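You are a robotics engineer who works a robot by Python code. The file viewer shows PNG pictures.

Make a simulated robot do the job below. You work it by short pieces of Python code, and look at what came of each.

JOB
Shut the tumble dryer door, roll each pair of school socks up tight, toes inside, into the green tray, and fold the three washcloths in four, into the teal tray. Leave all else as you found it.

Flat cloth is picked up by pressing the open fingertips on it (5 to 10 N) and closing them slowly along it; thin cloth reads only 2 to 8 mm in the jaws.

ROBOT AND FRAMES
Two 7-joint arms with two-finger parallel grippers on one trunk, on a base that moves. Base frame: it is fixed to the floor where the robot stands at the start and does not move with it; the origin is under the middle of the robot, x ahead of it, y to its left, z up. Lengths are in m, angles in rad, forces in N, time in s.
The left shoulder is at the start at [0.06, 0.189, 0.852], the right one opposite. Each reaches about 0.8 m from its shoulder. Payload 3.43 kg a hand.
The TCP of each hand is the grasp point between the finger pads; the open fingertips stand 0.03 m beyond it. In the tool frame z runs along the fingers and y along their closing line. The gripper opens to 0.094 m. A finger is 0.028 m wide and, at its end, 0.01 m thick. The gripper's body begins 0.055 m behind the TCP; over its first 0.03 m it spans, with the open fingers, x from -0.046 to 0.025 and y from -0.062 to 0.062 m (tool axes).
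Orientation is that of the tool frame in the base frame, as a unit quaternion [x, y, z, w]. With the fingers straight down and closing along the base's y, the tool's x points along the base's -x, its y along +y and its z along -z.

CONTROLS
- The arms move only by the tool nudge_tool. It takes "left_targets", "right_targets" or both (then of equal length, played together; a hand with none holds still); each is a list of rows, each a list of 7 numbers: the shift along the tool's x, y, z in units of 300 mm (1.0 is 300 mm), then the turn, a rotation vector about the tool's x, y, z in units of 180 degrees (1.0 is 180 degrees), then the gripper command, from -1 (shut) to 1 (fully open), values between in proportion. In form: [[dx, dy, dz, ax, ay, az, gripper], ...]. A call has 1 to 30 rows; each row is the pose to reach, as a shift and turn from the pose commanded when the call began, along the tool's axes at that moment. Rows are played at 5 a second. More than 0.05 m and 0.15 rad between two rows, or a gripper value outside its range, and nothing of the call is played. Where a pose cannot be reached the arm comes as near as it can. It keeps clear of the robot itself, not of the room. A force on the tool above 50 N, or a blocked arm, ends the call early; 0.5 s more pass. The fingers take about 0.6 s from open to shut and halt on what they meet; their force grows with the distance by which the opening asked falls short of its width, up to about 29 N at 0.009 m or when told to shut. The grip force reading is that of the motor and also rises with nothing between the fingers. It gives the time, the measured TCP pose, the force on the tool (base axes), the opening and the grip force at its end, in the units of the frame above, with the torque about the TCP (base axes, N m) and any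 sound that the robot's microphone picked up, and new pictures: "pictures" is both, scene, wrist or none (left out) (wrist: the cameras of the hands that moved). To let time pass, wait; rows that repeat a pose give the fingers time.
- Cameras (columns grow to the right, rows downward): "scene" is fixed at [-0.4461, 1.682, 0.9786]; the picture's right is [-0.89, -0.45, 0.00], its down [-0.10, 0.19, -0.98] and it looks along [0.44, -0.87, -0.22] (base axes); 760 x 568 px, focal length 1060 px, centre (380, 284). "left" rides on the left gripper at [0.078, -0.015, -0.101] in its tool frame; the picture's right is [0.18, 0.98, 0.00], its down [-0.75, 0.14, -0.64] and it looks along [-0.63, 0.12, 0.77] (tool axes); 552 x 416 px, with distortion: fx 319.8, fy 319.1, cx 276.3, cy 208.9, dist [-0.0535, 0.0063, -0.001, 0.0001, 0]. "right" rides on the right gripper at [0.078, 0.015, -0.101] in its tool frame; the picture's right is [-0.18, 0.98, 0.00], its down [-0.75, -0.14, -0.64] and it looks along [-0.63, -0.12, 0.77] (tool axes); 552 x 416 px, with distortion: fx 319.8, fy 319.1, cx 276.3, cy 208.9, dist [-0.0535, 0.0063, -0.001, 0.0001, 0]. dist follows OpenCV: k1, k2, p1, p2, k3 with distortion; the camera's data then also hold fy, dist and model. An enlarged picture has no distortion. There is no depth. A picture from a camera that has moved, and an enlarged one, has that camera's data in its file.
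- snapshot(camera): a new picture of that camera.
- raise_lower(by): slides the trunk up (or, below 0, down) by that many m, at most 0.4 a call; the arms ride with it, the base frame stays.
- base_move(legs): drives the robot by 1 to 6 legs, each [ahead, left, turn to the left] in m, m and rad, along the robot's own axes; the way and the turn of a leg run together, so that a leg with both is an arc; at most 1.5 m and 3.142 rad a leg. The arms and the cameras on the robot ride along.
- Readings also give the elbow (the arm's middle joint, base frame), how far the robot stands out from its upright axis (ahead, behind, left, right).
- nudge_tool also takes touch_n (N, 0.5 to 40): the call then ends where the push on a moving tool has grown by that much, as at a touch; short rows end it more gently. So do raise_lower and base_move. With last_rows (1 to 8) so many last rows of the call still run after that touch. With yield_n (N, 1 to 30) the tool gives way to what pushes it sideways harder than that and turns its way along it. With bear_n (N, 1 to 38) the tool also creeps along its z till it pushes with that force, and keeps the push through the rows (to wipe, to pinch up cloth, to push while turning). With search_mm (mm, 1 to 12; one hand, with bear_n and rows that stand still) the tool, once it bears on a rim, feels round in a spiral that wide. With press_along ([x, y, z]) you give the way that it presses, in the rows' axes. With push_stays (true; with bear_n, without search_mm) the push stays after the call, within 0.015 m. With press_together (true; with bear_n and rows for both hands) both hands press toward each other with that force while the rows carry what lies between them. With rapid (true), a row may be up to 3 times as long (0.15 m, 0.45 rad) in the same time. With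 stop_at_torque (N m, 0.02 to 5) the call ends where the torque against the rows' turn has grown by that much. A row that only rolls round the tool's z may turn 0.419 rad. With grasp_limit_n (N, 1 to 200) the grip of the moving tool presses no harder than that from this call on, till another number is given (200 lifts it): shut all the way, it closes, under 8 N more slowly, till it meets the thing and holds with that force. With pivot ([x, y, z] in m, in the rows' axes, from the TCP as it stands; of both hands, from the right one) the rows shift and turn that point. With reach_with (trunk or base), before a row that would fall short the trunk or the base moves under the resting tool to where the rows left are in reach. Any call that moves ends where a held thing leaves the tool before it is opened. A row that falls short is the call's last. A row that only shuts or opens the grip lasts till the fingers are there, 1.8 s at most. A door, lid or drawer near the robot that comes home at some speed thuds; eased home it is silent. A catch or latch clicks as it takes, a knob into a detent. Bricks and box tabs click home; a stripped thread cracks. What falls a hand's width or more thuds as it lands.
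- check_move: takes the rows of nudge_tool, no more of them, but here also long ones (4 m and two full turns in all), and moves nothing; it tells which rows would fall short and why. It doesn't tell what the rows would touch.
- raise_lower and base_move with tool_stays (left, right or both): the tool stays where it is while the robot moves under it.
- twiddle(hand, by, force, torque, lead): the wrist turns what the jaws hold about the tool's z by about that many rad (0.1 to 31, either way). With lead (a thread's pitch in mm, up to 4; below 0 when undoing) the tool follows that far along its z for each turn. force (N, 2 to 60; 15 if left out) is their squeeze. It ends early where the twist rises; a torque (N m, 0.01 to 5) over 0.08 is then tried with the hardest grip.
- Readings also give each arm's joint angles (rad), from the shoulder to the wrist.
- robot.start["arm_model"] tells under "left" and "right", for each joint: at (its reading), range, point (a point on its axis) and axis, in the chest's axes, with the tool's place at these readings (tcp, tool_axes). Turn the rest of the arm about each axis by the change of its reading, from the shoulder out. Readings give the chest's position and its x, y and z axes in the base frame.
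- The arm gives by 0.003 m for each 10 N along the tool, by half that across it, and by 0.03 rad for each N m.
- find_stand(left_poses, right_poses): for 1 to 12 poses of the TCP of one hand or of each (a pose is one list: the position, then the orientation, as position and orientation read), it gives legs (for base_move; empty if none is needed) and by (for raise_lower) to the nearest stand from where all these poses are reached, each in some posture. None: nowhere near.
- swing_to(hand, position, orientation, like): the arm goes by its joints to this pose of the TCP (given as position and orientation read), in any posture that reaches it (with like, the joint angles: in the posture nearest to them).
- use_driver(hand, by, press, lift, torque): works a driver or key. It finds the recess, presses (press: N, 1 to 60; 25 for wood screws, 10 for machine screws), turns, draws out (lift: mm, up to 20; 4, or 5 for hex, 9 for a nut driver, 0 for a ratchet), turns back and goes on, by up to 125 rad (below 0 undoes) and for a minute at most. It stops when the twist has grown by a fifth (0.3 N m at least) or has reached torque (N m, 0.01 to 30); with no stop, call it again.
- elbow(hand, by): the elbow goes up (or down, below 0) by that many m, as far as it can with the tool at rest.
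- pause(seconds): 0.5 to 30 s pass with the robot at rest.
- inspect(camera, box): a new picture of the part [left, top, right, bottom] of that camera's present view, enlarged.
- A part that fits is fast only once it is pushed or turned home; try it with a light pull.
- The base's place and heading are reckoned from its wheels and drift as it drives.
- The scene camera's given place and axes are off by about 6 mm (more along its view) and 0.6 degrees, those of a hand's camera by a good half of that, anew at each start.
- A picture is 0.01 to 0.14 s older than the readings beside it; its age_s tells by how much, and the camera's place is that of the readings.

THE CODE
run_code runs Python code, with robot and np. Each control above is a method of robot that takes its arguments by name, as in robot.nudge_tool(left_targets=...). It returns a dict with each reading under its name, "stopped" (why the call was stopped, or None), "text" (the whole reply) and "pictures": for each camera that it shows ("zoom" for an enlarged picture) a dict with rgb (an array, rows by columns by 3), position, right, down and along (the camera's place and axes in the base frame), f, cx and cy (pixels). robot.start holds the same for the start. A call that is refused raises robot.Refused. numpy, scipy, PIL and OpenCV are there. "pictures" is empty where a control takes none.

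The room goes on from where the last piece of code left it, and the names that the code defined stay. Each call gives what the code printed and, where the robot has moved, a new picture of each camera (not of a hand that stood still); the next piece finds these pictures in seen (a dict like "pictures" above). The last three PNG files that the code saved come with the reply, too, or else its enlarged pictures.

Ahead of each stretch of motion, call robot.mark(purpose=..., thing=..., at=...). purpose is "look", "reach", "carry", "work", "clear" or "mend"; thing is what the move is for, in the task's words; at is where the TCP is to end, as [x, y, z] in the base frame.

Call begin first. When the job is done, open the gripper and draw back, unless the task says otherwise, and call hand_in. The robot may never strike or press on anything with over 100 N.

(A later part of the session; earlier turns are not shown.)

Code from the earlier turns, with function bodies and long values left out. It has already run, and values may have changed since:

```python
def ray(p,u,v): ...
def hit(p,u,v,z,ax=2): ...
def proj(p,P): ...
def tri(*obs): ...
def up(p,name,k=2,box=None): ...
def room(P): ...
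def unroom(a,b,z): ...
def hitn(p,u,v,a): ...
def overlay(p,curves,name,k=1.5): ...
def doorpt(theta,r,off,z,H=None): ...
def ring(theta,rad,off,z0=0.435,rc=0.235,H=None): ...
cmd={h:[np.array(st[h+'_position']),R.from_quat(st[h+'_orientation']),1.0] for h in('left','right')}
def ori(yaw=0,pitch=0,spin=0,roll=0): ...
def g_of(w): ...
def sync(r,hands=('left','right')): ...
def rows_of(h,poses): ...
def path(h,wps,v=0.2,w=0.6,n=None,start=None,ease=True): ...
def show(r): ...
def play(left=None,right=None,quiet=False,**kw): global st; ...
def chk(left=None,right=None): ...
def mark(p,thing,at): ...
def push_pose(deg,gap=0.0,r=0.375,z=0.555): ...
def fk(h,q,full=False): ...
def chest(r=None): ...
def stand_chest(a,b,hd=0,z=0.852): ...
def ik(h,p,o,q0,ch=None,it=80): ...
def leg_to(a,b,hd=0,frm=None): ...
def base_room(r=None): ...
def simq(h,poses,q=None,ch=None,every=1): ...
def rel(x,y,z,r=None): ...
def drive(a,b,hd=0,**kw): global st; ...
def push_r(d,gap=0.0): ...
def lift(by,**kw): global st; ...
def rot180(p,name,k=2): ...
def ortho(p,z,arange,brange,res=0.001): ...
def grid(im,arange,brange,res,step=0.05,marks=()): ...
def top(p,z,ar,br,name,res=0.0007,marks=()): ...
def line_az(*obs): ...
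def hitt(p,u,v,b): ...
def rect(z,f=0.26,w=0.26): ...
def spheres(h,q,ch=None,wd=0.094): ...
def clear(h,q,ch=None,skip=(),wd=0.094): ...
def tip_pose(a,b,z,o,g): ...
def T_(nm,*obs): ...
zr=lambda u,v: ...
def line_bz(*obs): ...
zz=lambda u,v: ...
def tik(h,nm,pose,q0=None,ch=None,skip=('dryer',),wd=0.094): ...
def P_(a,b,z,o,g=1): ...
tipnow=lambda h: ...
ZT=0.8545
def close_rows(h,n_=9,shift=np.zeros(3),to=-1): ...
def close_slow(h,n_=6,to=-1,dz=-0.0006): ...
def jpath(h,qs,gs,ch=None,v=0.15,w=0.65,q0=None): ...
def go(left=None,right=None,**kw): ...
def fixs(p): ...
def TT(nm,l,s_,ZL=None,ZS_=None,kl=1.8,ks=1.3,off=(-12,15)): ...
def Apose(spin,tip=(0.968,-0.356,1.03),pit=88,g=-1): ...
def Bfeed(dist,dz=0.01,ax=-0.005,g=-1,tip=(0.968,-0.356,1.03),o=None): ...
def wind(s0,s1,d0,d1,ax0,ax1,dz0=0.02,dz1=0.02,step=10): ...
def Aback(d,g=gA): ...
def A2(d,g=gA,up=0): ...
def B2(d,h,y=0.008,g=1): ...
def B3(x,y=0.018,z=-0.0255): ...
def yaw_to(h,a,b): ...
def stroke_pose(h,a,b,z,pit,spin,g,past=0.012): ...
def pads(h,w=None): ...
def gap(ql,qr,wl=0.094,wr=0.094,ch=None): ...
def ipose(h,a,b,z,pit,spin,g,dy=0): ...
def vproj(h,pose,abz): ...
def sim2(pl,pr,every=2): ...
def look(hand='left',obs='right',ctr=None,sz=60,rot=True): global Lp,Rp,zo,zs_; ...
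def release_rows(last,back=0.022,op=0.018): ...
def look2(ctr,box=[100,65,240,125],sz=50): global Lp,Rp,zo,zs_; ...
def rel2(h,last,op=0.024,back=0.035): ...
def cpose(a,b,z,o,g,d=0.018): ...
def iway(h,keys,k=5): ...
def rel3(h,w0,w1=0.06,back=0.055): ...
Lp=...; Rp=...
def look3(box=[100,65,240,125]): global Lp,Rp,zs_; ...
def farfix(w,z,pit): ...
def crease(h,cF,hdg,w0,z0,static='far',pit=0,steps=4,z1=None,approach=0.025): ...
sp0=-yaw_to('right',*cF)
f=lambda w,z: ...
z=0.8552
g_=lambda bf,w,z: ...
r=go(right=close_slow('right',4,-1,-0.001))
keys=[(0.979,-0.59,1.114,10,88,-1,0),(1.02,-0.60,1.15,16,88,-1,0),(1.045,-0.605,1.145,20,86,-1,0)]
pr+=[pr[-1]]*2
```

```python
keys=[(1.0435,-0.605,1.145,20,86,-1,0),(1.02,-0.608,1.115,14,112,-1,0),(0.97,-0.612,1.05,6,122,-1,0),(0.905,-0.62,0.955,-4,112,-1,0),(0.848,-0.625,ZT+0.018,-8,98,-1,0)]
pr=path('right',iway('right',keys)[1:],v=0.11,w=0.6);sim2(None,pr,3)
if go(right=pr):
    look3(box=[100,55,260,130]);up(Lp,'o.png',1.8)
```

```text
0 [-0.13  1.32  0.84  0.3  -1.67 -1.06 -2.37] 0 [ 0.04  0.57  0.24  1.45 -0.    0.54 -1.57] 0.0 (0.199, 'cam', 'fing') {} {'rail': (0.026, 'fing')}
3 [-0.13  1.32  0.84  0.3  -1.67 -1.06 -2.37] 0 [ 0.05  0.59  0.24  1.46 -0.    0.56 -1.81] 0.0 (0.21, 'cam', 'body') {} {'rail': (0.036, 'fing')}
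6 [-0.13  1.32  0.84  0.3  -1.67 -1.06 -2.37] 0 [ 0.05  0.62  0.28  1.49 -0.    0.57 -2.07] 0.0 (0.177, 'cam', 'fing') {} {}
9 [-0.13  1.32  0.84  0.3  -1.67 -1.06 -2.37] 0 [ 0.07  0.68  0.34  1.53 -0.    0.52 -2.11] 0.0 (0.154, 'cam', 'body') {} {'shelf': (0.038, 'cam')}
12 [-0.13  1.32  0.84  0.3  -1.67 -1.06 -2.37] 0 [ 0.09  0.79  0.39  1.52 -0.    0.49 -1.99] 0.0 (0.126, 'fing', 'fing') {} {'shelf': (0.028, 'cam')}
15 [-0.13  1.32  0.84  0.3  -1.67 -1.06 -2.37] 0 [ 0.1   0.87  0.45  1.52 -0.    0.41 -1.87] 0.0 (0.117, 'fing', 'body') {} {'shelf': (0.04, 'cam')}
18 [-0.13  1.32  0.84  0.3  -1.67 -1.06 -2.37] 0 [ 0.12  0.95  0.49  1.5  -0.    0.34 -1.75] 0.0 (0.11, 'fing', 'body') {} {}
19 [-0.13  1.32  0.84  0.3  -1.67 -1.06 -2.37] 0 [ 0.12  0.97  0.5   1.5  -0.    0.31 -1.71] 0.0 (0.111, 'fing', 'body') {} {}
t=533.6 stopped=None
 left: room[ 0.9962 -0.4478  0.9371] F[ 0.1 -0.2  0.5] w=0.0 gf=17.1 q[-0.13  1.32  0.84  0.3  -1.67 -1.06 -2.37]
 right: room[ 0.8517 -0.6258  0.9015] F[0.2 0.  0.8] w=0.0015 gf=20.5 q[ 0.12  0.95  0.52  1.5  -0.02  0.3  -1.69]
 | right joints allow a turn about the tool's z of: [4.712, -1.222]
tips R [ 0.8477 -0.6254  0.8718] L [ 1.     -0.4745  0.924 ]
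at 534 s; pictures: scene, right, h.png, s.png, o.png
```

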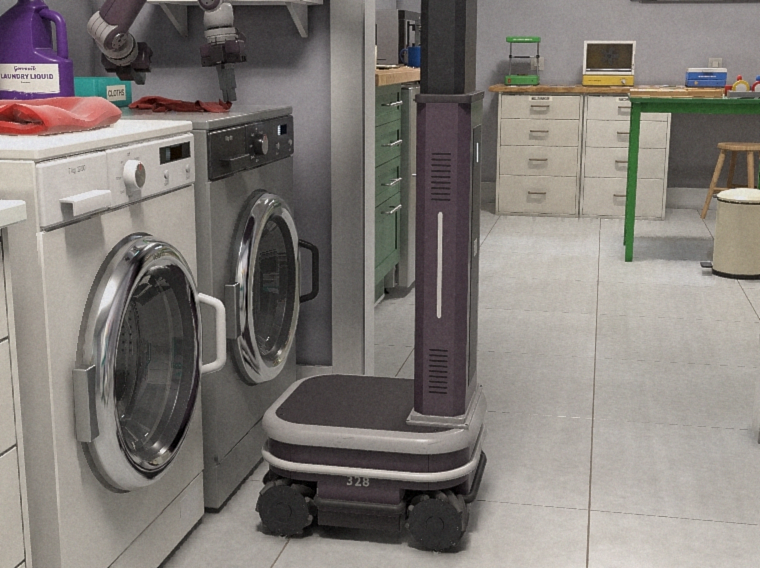

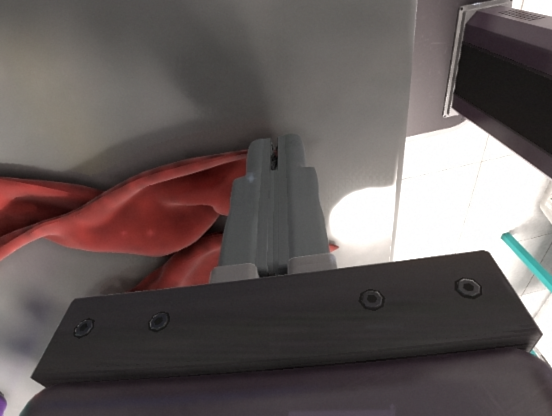

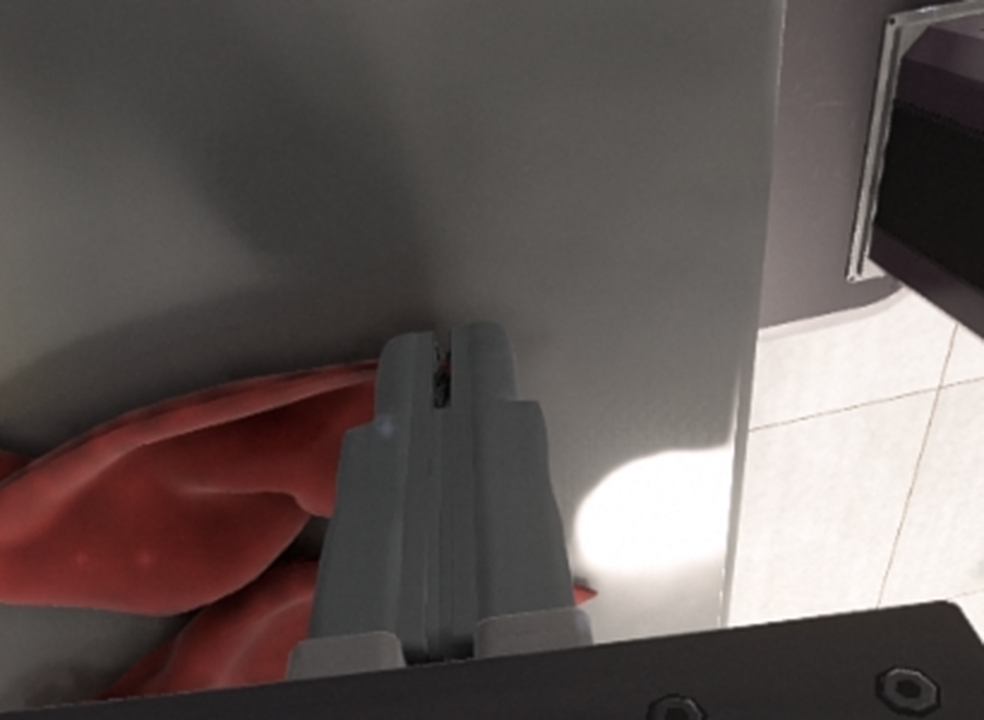

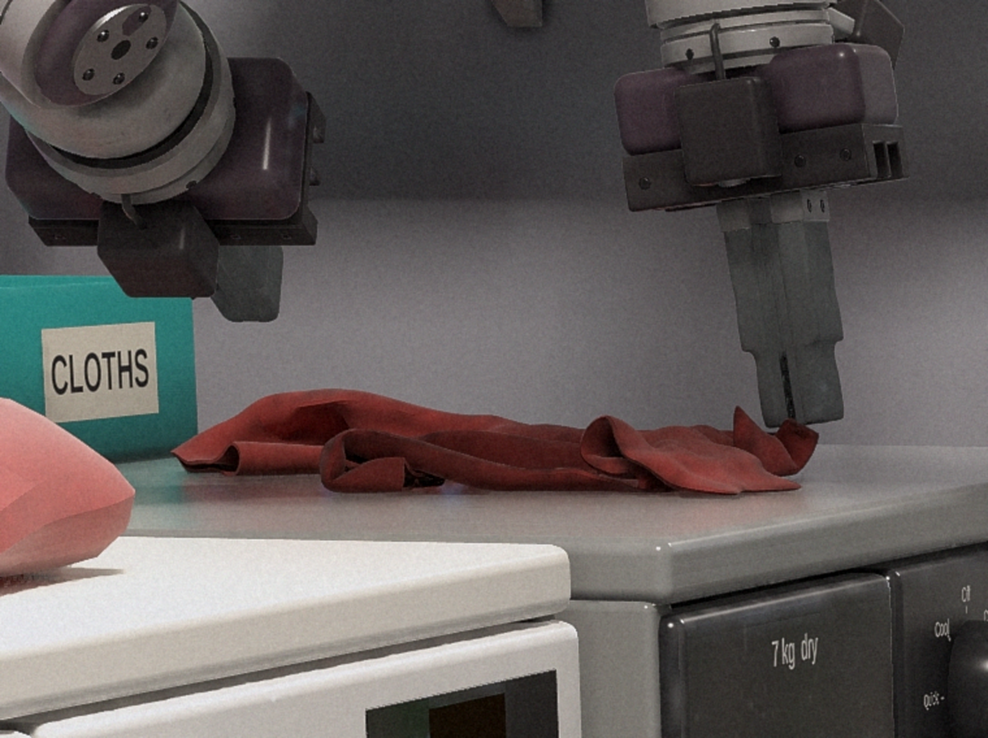

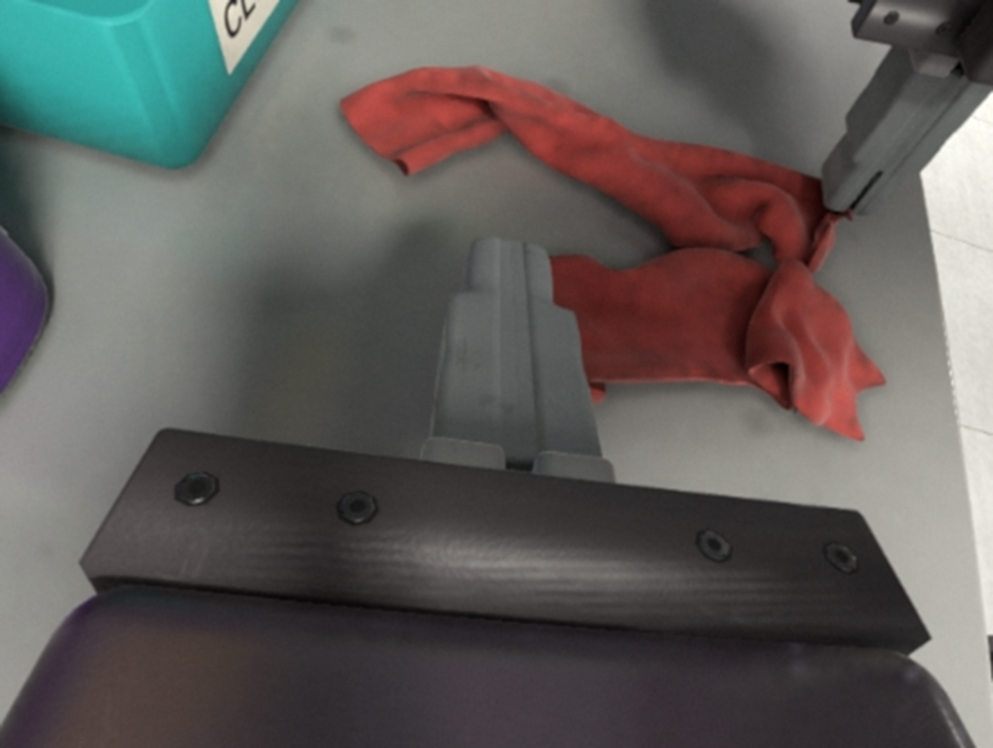

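```python
zo=robot.inspect(camera='left',box=[180,0,500,200])['pictures']['zoom'];up(zo,'o.png',2.0)
top(Lp,0.862,(0.79,1.13),(-0.70,-0.46),'t.png',res=0.0004)
top(Rp,0.862,(0.79,1.13),(-0.70,-0.46),'t2.png',res=0.0004)
```

```text
at 534 s; pictures: o.png, t.png, t2.png
```

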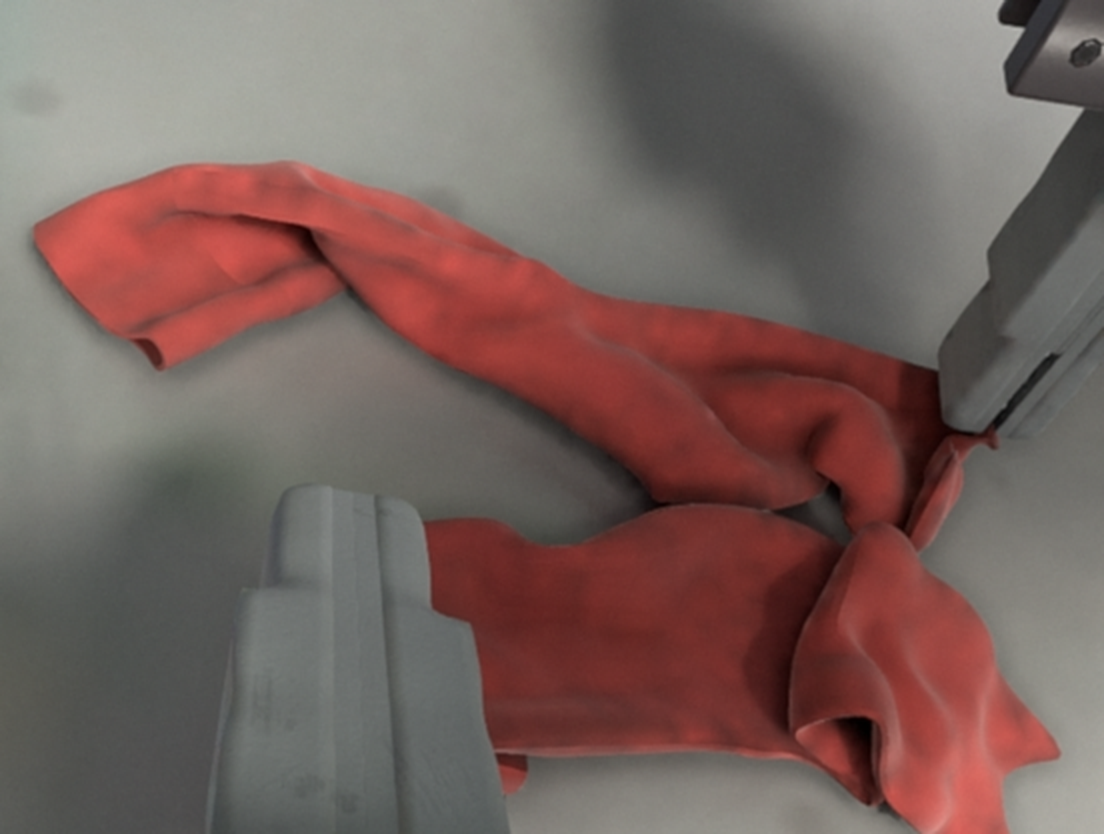

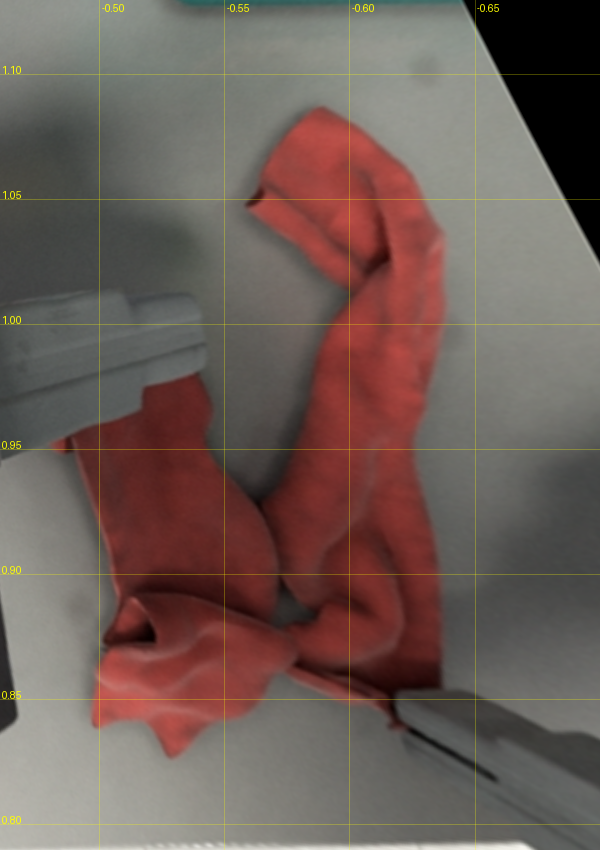

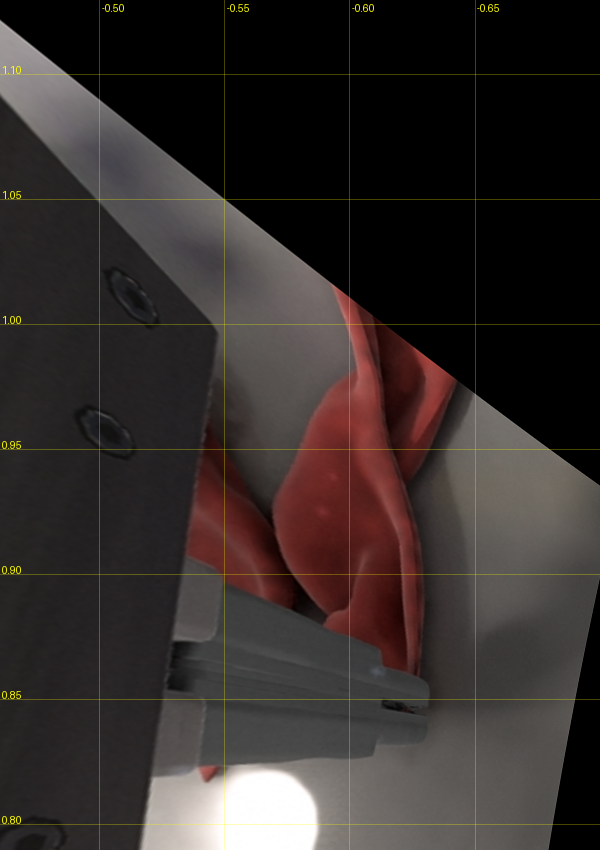

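```python
keys=[(0.848,-0.625,ZT+0.018,-8,98,-1,0),(0.835,-0.65,ZT+0.022,-10,104,-1,0),(0.828,-0.672,ZT+0.016,-10,108,-1,0)]
pr=path('right',iway('right',keys)[1:],v=0.07,w=0.6)
pr+=[ipose('right',0.828,-0.672,ZT+0.02,-9,108,g_of(0.02)),ipose('right',0.828,-0.672,ZT+0.026,-8,108,g_of(0.036))]
keys=[(0.828,-0.672,ZT+0.026,-8,108,g_of(0.036),0),(0.84,-0.665,ZT+0.05,-4,104,g_of(0.04),0),(0.875,-0.635,ZT+0.075,0,98,g_of(0.044),0)]
pr+=path('right',iway('right',keys)[1:],v=0.1,w=0.55,start=pr[-1])
sim2(None,pr,3)
if go(right=pr):
    look3(box=[100,55,260,130]);up(Rp,'h.png',1.8)
    zo=robot.inspect(camera='left',box=[180,0,500,200])['pictures']['zoom'];up(zo,'o.png',1.8)
    top(Rp,0.862,(0.78,1.10),(-0.72,-0.46),'s.png',res=0.0004)
```

```text
0 [-0.13  1.32  0.84  0.3  -1.67 -1.06 -2.37] 0 [ 0.14  0.96  0.51  1.49 -0.    0.33 -1.74] 0.0 (0.119, 'fing', 'body') {} {}
3 [-0.13  1.32  0.84  0.3  -1.67 -1.06 -2.37] 0 [ 0.25  0.96  0.52  1.5  -0.    0.34 -1.86] 0.0 (0.154, 'fing', 'body') {} {'shelf': (0.037, 'wrist')}
6 [-0.13  1.32  0.84  0.3  -1.67 -1.06 -2.37] 0 [ 0.27  0.92  0.53  1.54 -0.    0.29 -1.88] 0.0 (0.164, 'fing', 'body') {} {'shelf': (0.031, 'wrist')}
9 [-0.13  1.32  0.84  0.3  -1.67 -1.06 -2.37] 0 [ 0.2   0.78  0.54  1.62 -0.    0.23 -1.77] 0.0 (0.154, 'fing', 'body') {} {'shelf': (0.026, 'cam')}
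11 [-0.13  1.32  0.84  0.3  -1.67 -1.06 -2.37] 0 [ 0.14  0.76  0.52  1.62 -0.    0.24 -1.71] 0.0 (0.142, 'fing', 'body') {} {'shelf': (0.026, 'cam')}
t=536.6 stopped=None
 left: room[ 0.9961 -0.4479  0.9371] F[ 0.3 -0.3  0.4] w=0.0 gf=16.2 q[-0.13  1.32  0.84  0.3  -1.67 -1.06 -2.36]
 right: room[ 0.8736 -0.6346  0.959 ] F[-0.2 -0.2  0.8] w=0.0435 gf=0.1 q[ 0.14  0.75  0.53  1.62 -0.02  0.23 -1.69]
 | right joints allow a turn about the tool's z of: [4.712, -1.222]
tips R [ 0.8737 -0.6347  0.929 ] L [ 0.9999 -0.4746  0.924 ]
at 537 s; pictures: scene, right, h.png, o.png, s.png
```

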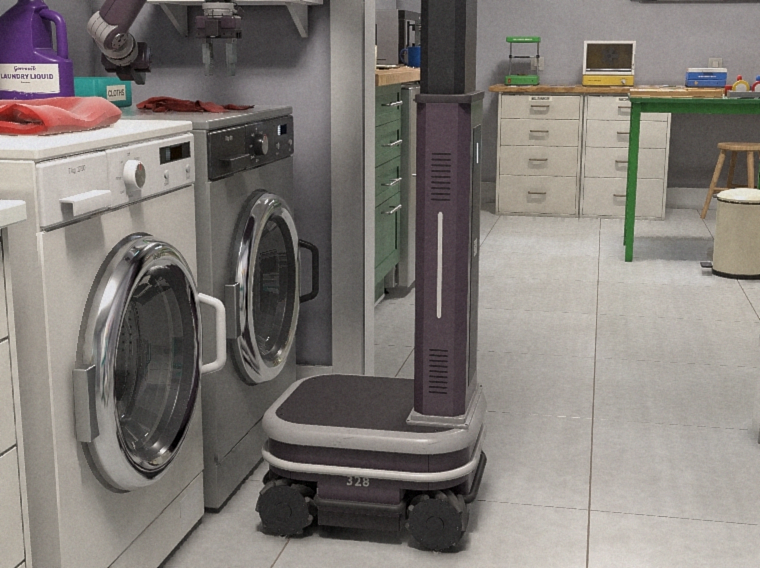

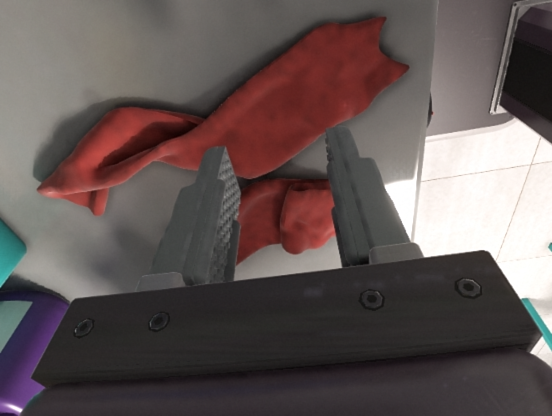

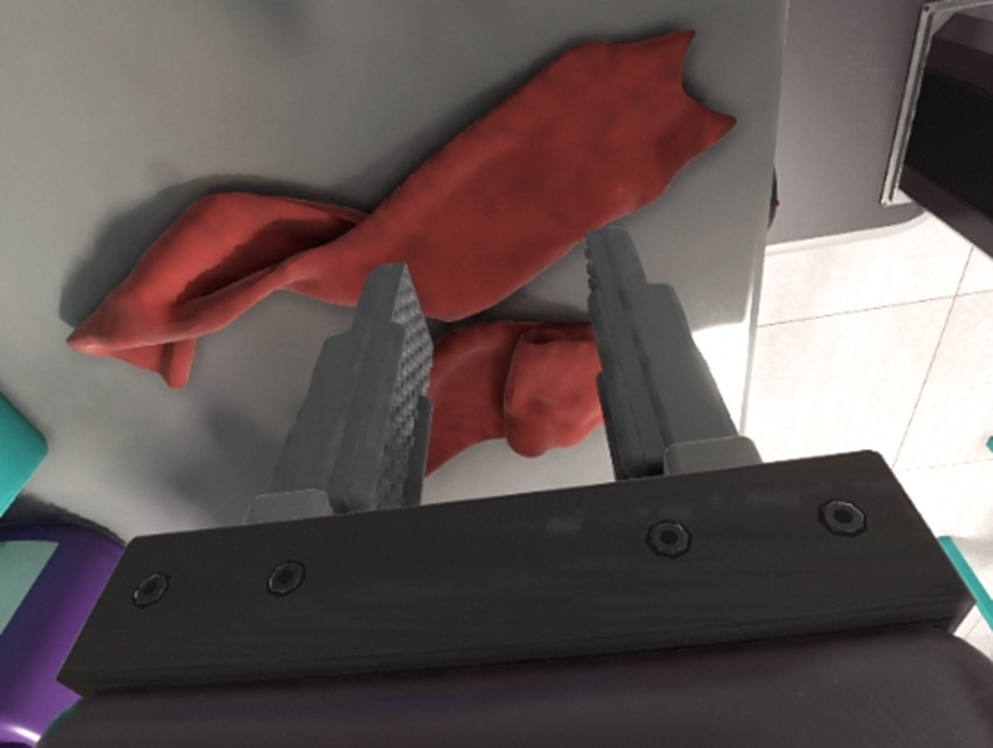

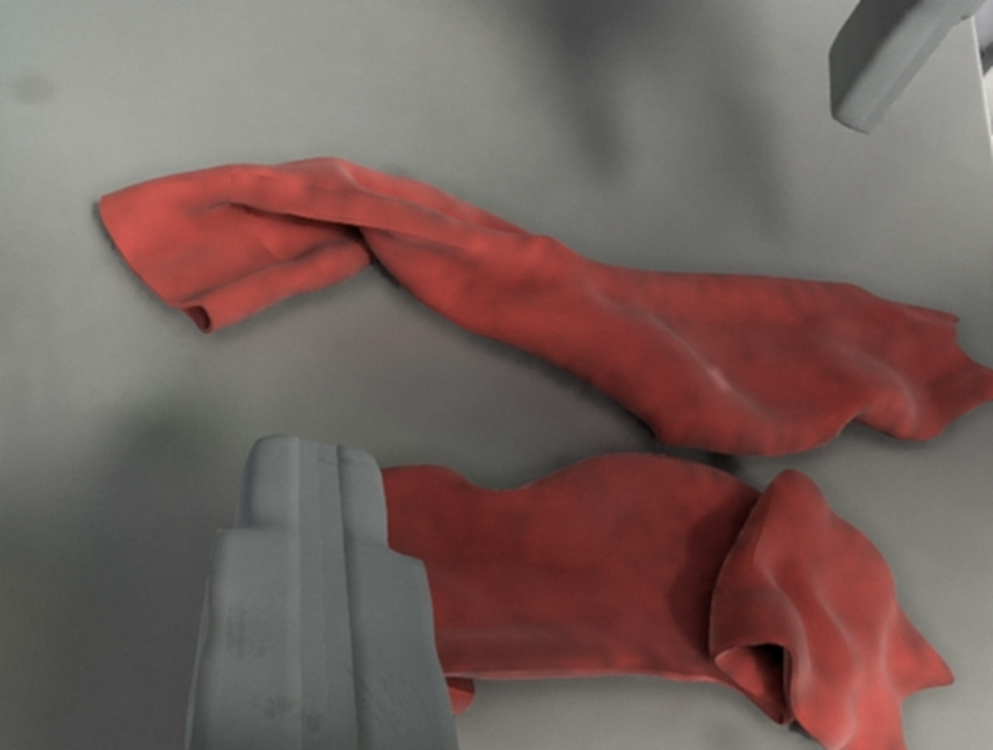

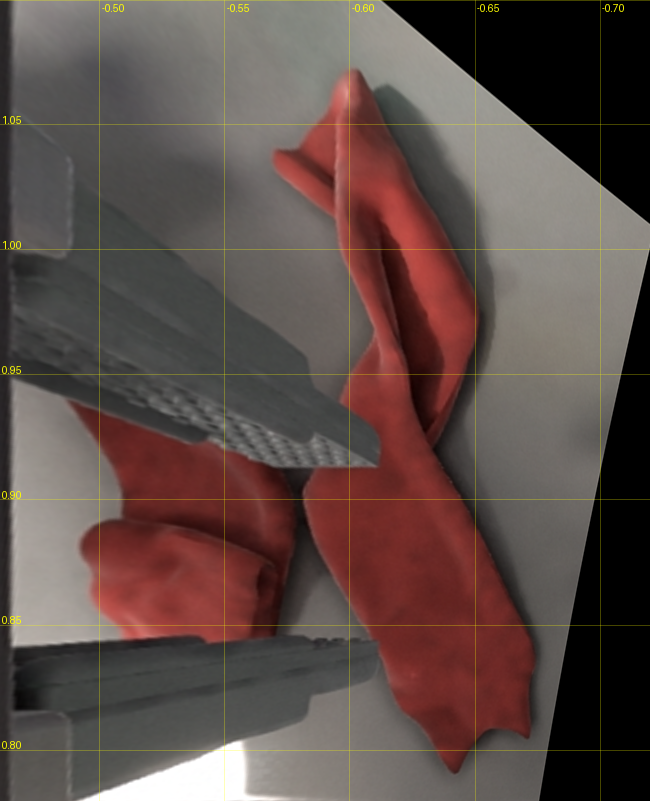

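```python
import inspect as _i
Rp=robot.snapshot(camera='right')['pictures']['right']
Lp=robot.snapshot(camera='left')['pictures']['left']
Sp=robot.snapshot(camera='scene')['pictures']['scene']
from PIL import Image
Image.fromarray(Rp['rgb']).resize((1104,832)).save('r.png')
Image.fromarray(Lp['rgb']).resize((1104,832)).save('l.png')
Image.fromarray(Sp['rgb']).save('s.png')
print(tipnow('left'),tipnow('right'))
```

```text
[ 0.9999 -0.4746  0.924 ] [ 0.8737 -0.6347  0.929 ]
at 537 s; pictures: r.png, l.png, s.png
```

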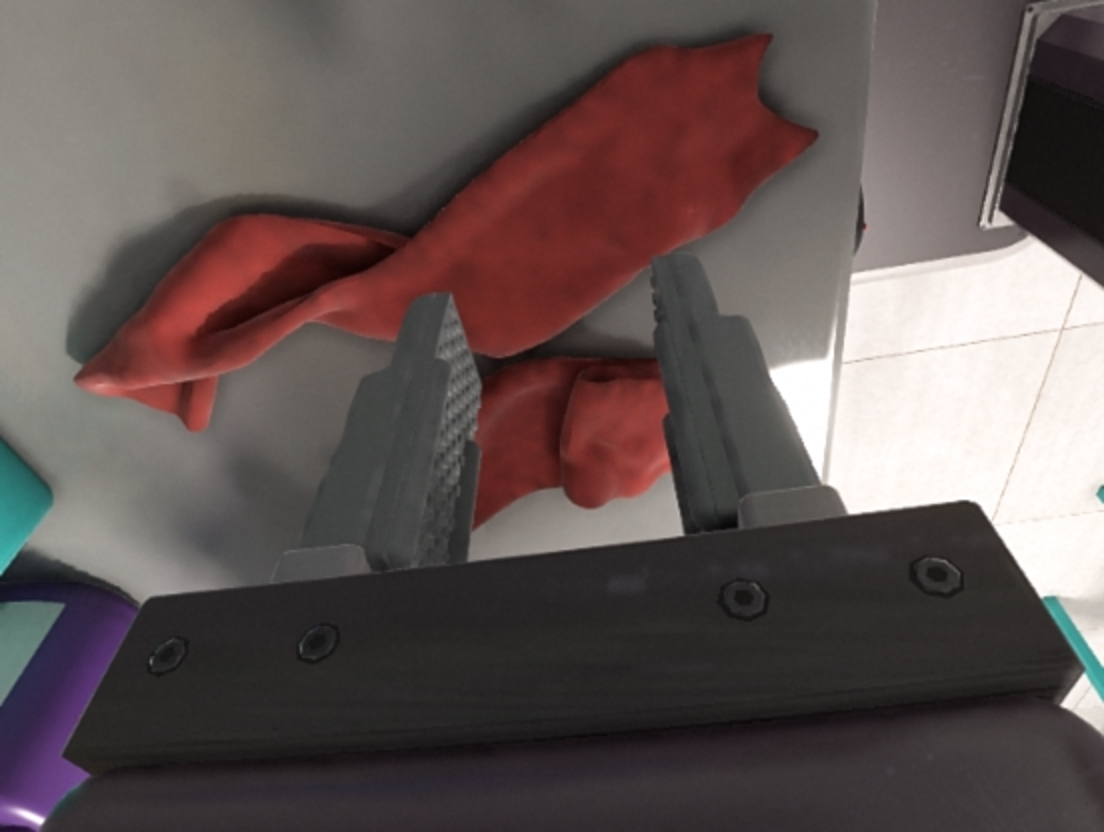

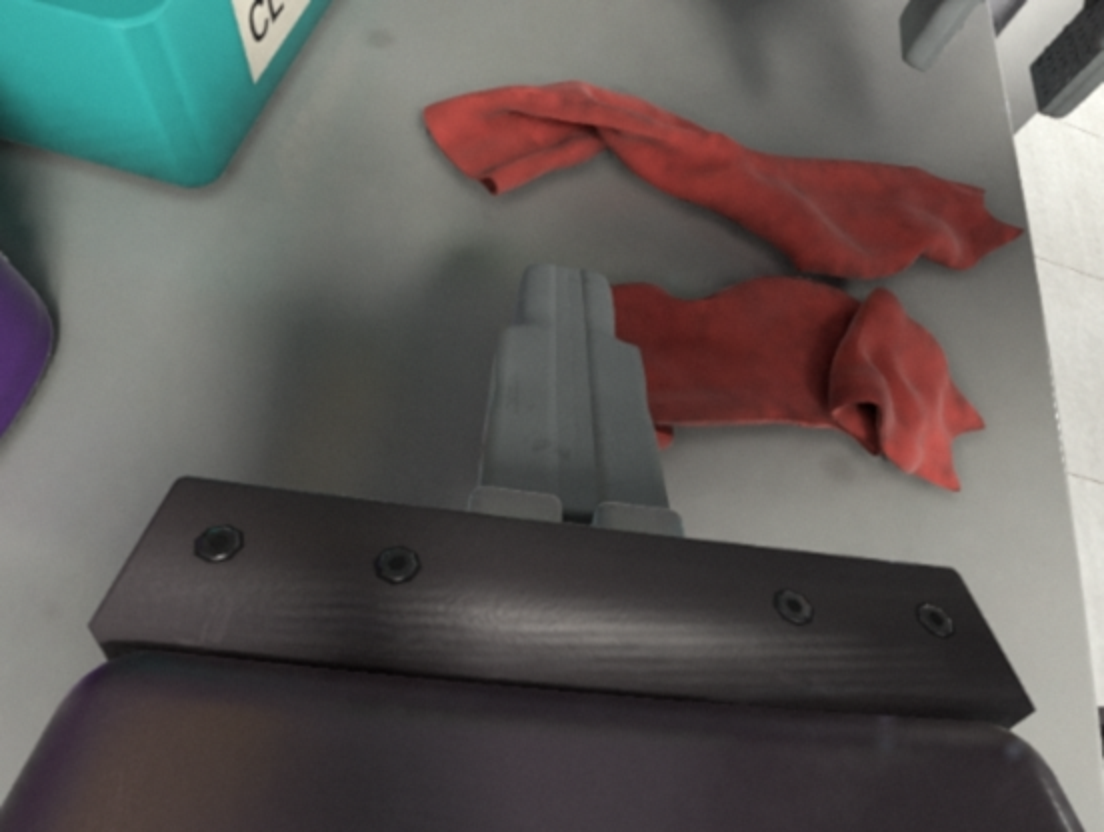

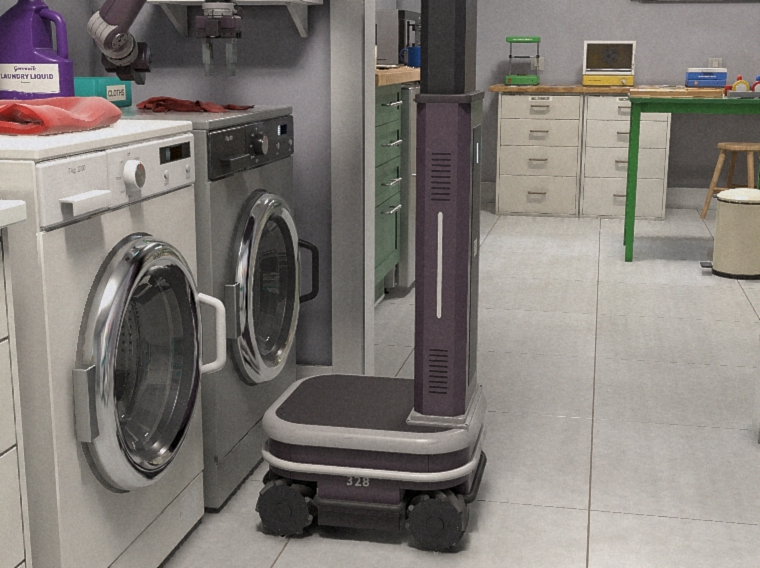

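```python
top(Rp,ZT+0.004,(0.75,1.12),(-0.74,-0.42),'tr.png',0.0005)
top(Lp,ZT+0.004,(0.75,1.12),(-0.74,-0.42),'tl.png',0.0005)
```

```text
at 537 s; pictures: tr.png, tl.png
```

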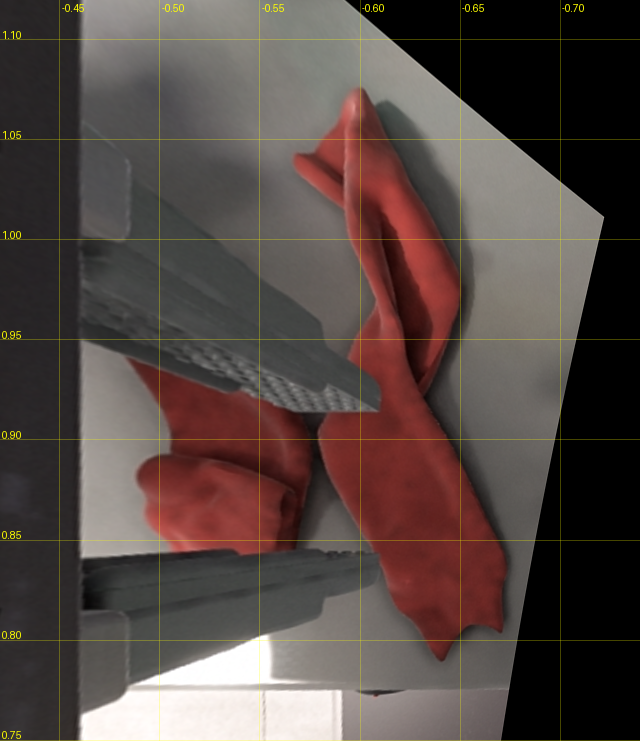

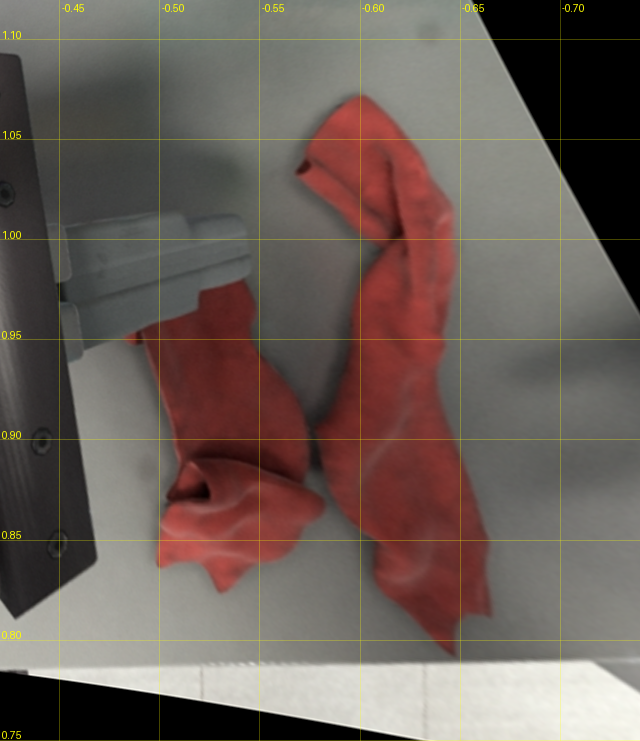

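```python
oObs=ori(-78,76,180)
pl=path('left',[P_(0.96,-0.36,0.99,ori(-80,68,180),-1),P_(0.89,-0.225,1.03,oObs,-1)],v=0.2)
kr=[(0.874,-0.635,0.929,0,98,g_of(0.044),0),(0.92,-0.59,0.935,0,98,g_of(0.044),0),(0.975,-0.51,0.925,0,98,g_of(0.044),0)]
pr=path('right',iway('right',kr)[1:],v=0.15)
pr=[tuple(cmd['right'])]*2+pr
print(len(pl),len(pr))
N=max(len(pl),len(pr));pl+= [pl[-1]]*(N-len(pl));pr+=[pr[-1]]*(N-len(pr))
print(sim2(pl,pr,1))
```

```text
8 9
0 [-0.09  1.22  0.93  0.33 -1.68 -1.09 -2.41] 0.0 [ 0.14  0.76  0.53  1.61 -0.    0.24 -1.71] 0.0 (0.151, 'fing', 'body') {} {'shelf': (0.026, 'cam')}
1 [-0.03  1.1   1.04  0.38 -1.68 -1.13 -2.46] 0.0 [ 0.14  0.76  0.53  1.61 -0.    0.24 -1.71] 0.0 (0.166, 'fing', 'body') {} {'shelf': (0.026, 'cam')}
2 [ 0.04  0.98  1.14  0.43 -1.7  -1.18 -2.51] 0.0 [ 0.11  0.78  0.5   1.58 -0.    0.28 -1.71] 0.0 (0.179, 'fing', 'body') {} {'shelf': (0.032, 'cam')}
3 [ 0.13  0.88  1.23  0.48 -1.73 -1.24 -2.56] 0.0 [ 0.06  0.81  0.48  1.54 -0.    0.32 -1.71] 0.0 (0.196, 'fing', 'body') {} {'shelf': (0.044, 'cam')}
4 [ 0.23  0.81  1.29  0.52 -1.78 -1.31 -2.6 ] 0.0 [ 0.01  0.85  0.45  1.48 -0.    0.37 -1.71] 0.0 (0.212, 'fing', 'body') {} {}
5 [ 0.33  0.76  1.33  0.55 -1.83 -1.38 -2.64] 0.0 [-0.04  0.9   0.41  1.4  -0.    0.43 -1.71] 0.0 (0.226, 'fing', 'body') {} {}
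6 [ 0.41  0.74  1.34  0.57 -1.88 -1.43 -2.66] 0.0 [-0.09  0.95  0.38  1.33 -0.    0.48 -1.71] 0.0 (0.233, 'fing', 'body') {} {}
7 [ 0.48  0.73  1.35  0.58 -1.92 -1.48 -2.68] 0.0 [-0.13  1.    0.35  1.27 -0.    0.52 -1.71] 0.0 (0.239, 'fing', 'body') {} {}
8 [ 0.48  0.73  1.35  0.58 -1.92 -1.48 -2.68] 0.0 [-0.16  1.04  0.32  1.22 -0.    0.55 -1.71] 0.0 (0.226, 'fing', 'body') {} {}
None
at 537 s; pictures: none, as the robot has not moved
```

```python
mark('mend','red school socks',(0.975,-0.51,0.955))
r=go(left=pl,right=pr)
Rp=robot.snapshot(camera='right')['pictures']['right'];Lp=robot.snapshot(camera='left')['pictures']['left']
top(Rp,ZT+0.005,(0.75,1.12),(-0.74,-0.42),'tr.png',0.0005)
top(Lp,ZT+0.005,(0.75,1.12),(-0.74,-0.42),'tl.png',0.0005)
```

```text
t=539.5 stopped=None
 left: room[ 0.8889 -0.2243  1.0288] F[ 0.4 -0.2  0.8] w=0.0 gf=16.7 q[ 0.48  0.72  1.35  0.61 -1.92 -1.47 -2.69]
 right: room[ 0.9748 -0.5111  0.9543] F[ 0.2 -0.3  0.8] w=0.0435 gf=0.1 q[-0.15  1.03  0.34  1.23 -0.    0.54 -1.71]
 | left joints allow a turn about the tool's z of: [0.349, -5.934] | right joints allow a turn about the tool's z of: [4.712, -1.222]
at 540 s; pictures: scene, right, left, tr.png, tl.png
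```

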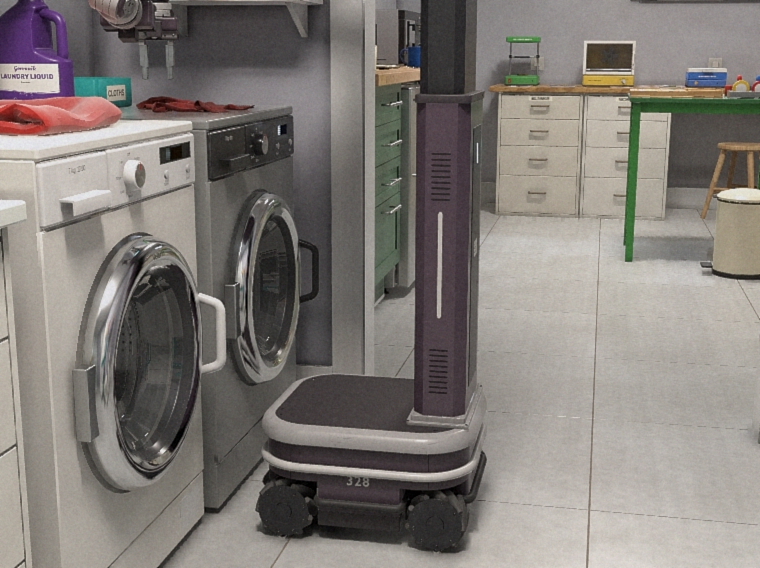

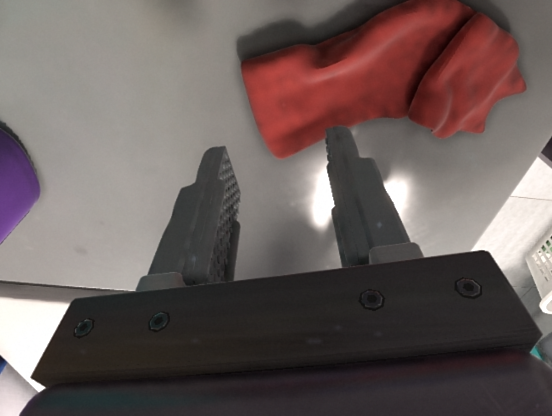

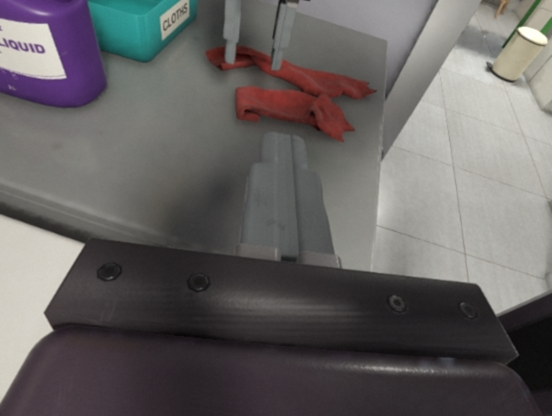

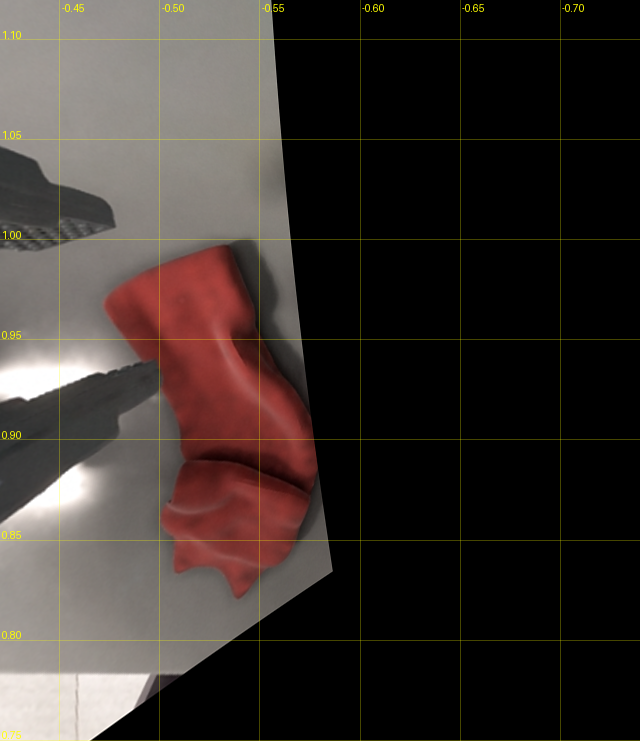

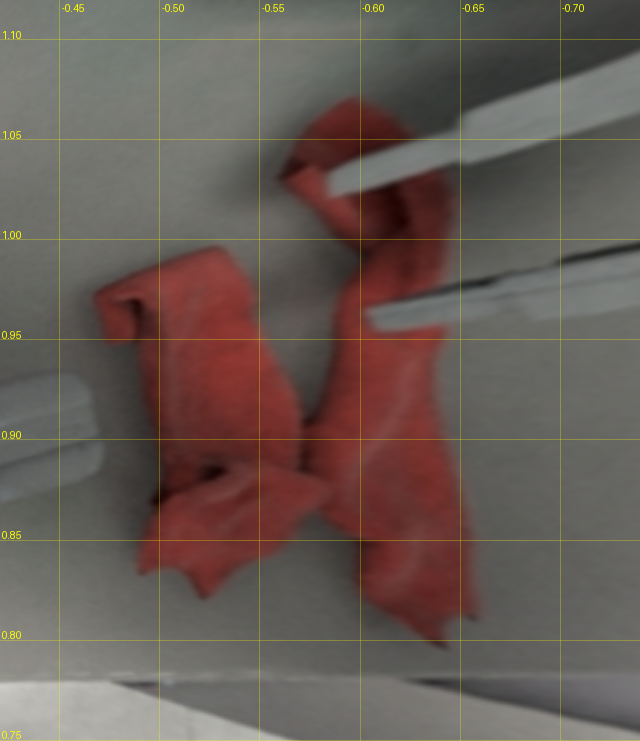

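```python
cB=(0.974,-0.507);sp=90+24-yaw_to('right',*cB);print(sp)
mark('reach','red school socks',(cB[0],cB[1],ZT+0.03))
pr=path('right',[ipose('right',*cB,ZT+0.04,0,sp,g_of(0.042)),ipose('right',*cB,ZT+0.012,0,sp,g_of(0.042))],v=0.1)
r=go(right=pr,quiet=True)
pr=[ipose('right',*cB,z_,0,sp,g_of(0.042)) for z_ in np.arange(ZT+0.010,ZT-0.006,-0.002)]
r=play(right=pr,touch_n=4)
print(tipnow('right'))
r=play(right=close_slow('right',5))
print(tipnow('right'))
```

```text
104.6911909083791
t=542.7 stopped=stopped in row 7 (right hand): the force on the tool changed by as much as was asked; the commanded pose now lies on the row's line, as far along as the tool got
 left: room[ 0.8888 -0.2243  1.0289] F[ 0.3 -0.2  0.8] w=0.0 gf=16.6 q[ 0.48  0.72  1.35  0.61 -1.92 -1.47 -2.69]
 right: room[ 0.9744 -0.5083  0.8864] F[ 0.6 -0.2  2.7] w=0.0435 gf=0.1 q[-0.16  1.24  0.33  1.08 -0.    0.5  -1.82]
 | right joints allow a turn about the tool's z of: [4.712, -1.047] | stopped in row 7 (right hand): the force on the tool changed by as much as was asked; the commanded pose now lies on the row's line, as far along as the tool got
[ 0.9745 -0.5084  0.8564]
t=544.7 stopped=None
 left: room[ 0.8886 -0.2243  1.029 ] F[ 0.2 -0.1  0.8] w=0.0 gf=16.3 q[ 0.48  0.72  1.35  0.61 -1.91 -1.47 -2.69]
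 right: room[ 0.9742 -0.508   0.8868] F[ 0.5 -0.6  5.1] w=0.0051 gf=20.4 q[-0.16  1.23  0.33  1.08 -0.    0.5  -1.83]
 | right joints allow a turn about the tool's z of: [4.712, -1.047]
[ 0.9743 -0.5081  0.8568]
at 545 s; pictures: scene, right
```

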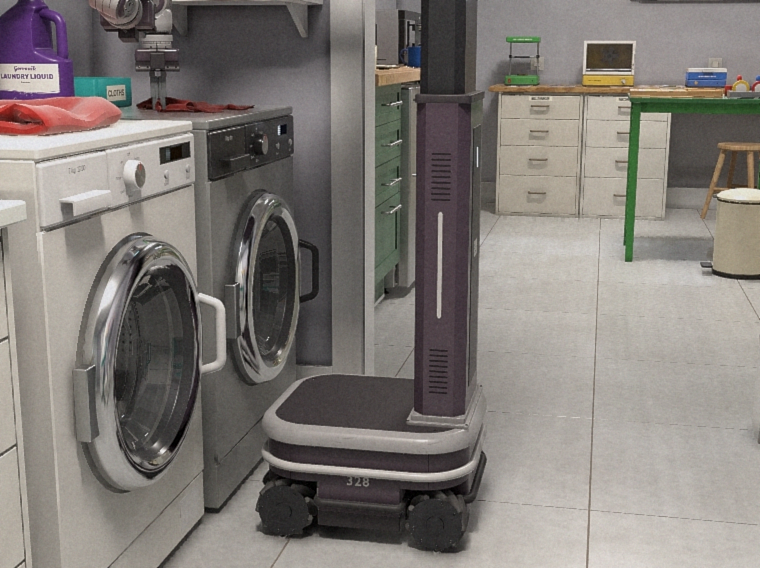

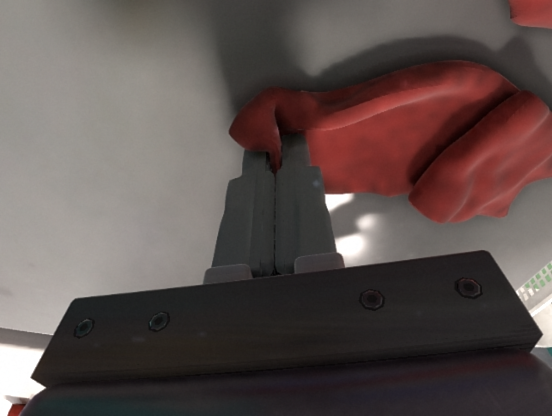

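```python
a0,b0,z0=tipnow('right')
kr=[(a0,b0,z0,0,sp,-1,0),(0.96,-0.51,0.95,0,100,-1,0),(0.915,-0.525,1.07,0,60,-1,0),(0.865,-0.57,1.13,0,-10,-1,0),(0.815,-0.625,1.13,0,-85,-1,0)]
pr=path('right',iway('right',kr)[1:],v=0.16,w=0.7)
print(len(pr))
pl=[tuple(cmd['left'])]*len(pr)
sim2(pl,pr,2)
```

```text
36
0 [ 0.47  0.73  1.34  0.6  -1.91 -1.47 -2.69] 0.0 [-0.16  1.19  0.33  1.11  0.    0.51 -1.83] 0.0 (0.221, 'fing', 'body') {} {}
2 [ 0.47  0.73  1.34  0.6  -1.91 -1.47 -2.69] 0.0 [-0.16  1.06  0.35  1.21  0.    0.52 -1.8 ] 0.0 (0.219, 'fing', 'body') {} {}
4 [ 0.47  0.73  1.34  0.6  -1.91 -1.47 -2.69] 0.0 [-0.16  0.94  0.36  1.31  0.    0.53 -1.75] 0.0 (0.221, 'fing', 'body') {} {}
6 [ 0.47  0.73  1.34  0.6  -1.91 -1.47 -2.69] 0.0 [-0.16  0.8   0.37  1.42  0.    0.56 -1.61] 0.0 (0.233, 'fing', 'body') {} {}
8 [ 0.47  0.73  1.34  0.6  -1.91 -1.47 -2.69] 0.0 [-0.15  0.67  0.37  1.51  0.    0.58 -1.41] 0.0 (0.237, 'fing', 'body') {} {}
10 [ 0.47  0.73  1.34  0.6  -1.91 -1.47 -2.69] 0.0 [-0.14  0.57  0.37  1.59  0.    0.61 -1.18] 0.0 (0.244, 'fing', 'body') {} {}
12 [ 0.47  0.73  1.34  0.6  -1.91 -1.47 -2.69] 0.0 [-0.13  0.49  0.37  1.66  0.    0.63 -0.94] 0.0 (0.245, 'fing', 'fing') {} {}
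14 [ 0.47  0.73  1.34  0.6  -1.91 -1.47 -2.69] 0.0 [-0.11  0.42  0.37  1.71  0.    0.65 -0.69] 0.0 (0.248, 'fing', 'fing') {} {}
16 [ 0.47  0.73  1.34  0.6  -1.91 -1.47 -2.69] 0.0 [-0.09  0.36  0.36  1.76  0.    0.67 -0.43] 0.0 (0.254, 'fing', 'fing') {} {}
18 [ 0.47  0.73  1.34  0.6  -1.91 -1.47 -2.69] 0.0 [-0.07  0.31  0.36  1.8   0.    0.68 -0.16] 0.0 (0.258, 'up1', 'up1') {} {}
20 [ 0.47  0.73  1.34  0.6  -1.91 -1.47 -2.69] 0.0 [-0.04  0.27  0.36  1.84  0.    0.67  0.09] 0.0 (0.258, 'up1', 'up1') {} {}
22 [ 0.47  0.73  1.34  0.6  -1.91 -1.47 -2.69] 0.0 [-0.01  0.24  0.37  1.87  0.    0.65  0.34] 0.0 (0.258, 'up1', 'up1') {} {}
24 [ 0.47  0.73  1.34  0.6  -1.91 -1.47 -2.69] 0.0 [0.01 0.21 0.38 1.91 0.   0.64 0.57] 0.0 (0.258, 'up1', 'up1') {} {}
26 [ 0.47  0.73  1.34  0.6  -1.91 -1.47 -2.69] 0.0 [0.04 0.19 0.39 1.93 0.   0.63 0.77] 0.0 (0.258, 'up1', 'up1') {} {}
28 [ 0.47  0.73  1.34  0.6  -1.91 -1.47 -2.69] 0.0 [0.06 0.17 0.4  1.96 0.   0.62 0.96] 0.0 (0.258, 'up1', 'up1') {} {}
30 [ 0.47  0.73  1.34  0.6  -1.91 -1.47 -2.69] 0.0 [0.09 0.16 0.4  1.98 0.   0.61 1.12] 0.0 (0.258, 'up1', 'up1') {} {}
32 [ 0.47  0.73  1.34  0.6  -1.91 -1.47 -2.69] 0.0 [0.11 0.14 0.41 2.   0.   0.6  1.27] 0.0 (0.258, 'up1', 'up1') {} {}
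34 [ 0.47  0.73  1.34  0.6  -1.91 -1.47 -2.69] 0.0 [0.13 0.13 0.41 2.01 0.   0.59 1.41] 0.0 (0.258, 'up1', 'up1') {} {}
35 [ 0.47  0.73  1.34  0.6  -1.91 -1.47 -2.69] 0.0 [0.14 0.12 0.41 2.02 0.   0.59 1.48] 0.0 (0.258, 'up1', 'up1') {} {}
at 545 s; pictures: none, as the robot has not moved
```

```python
mark('carry','red school socks',(0.815,-0.625,1.16))
r=go(right=pr)
Rp=robot.snapshot(camera='right')['pictures']['right'];Lp=robot.snapshot(camera='left')['pictures']['left']
up(Rp,'r.png',2);up(Lp,'l.png',2)
zs_=robot.inspect(camera='scene',box=[130,0,310,135])['pictures']['zoom'];Image.fromarray(zs_['rgb']).save('z.png')
```

```text
NOT PLAYED: right hand would fall short: row 26, 27, 28, 29, 30 (row 26: joint 7 at its end (1 is at the shoulder); short by 0.004 m and 2.094 rad; another posture of the arm reaches the last pose; with reach_with the robot looks for a place from which the rows are in reach)
at 545 s; pictures: scene, r.png, l.png, z.png
```

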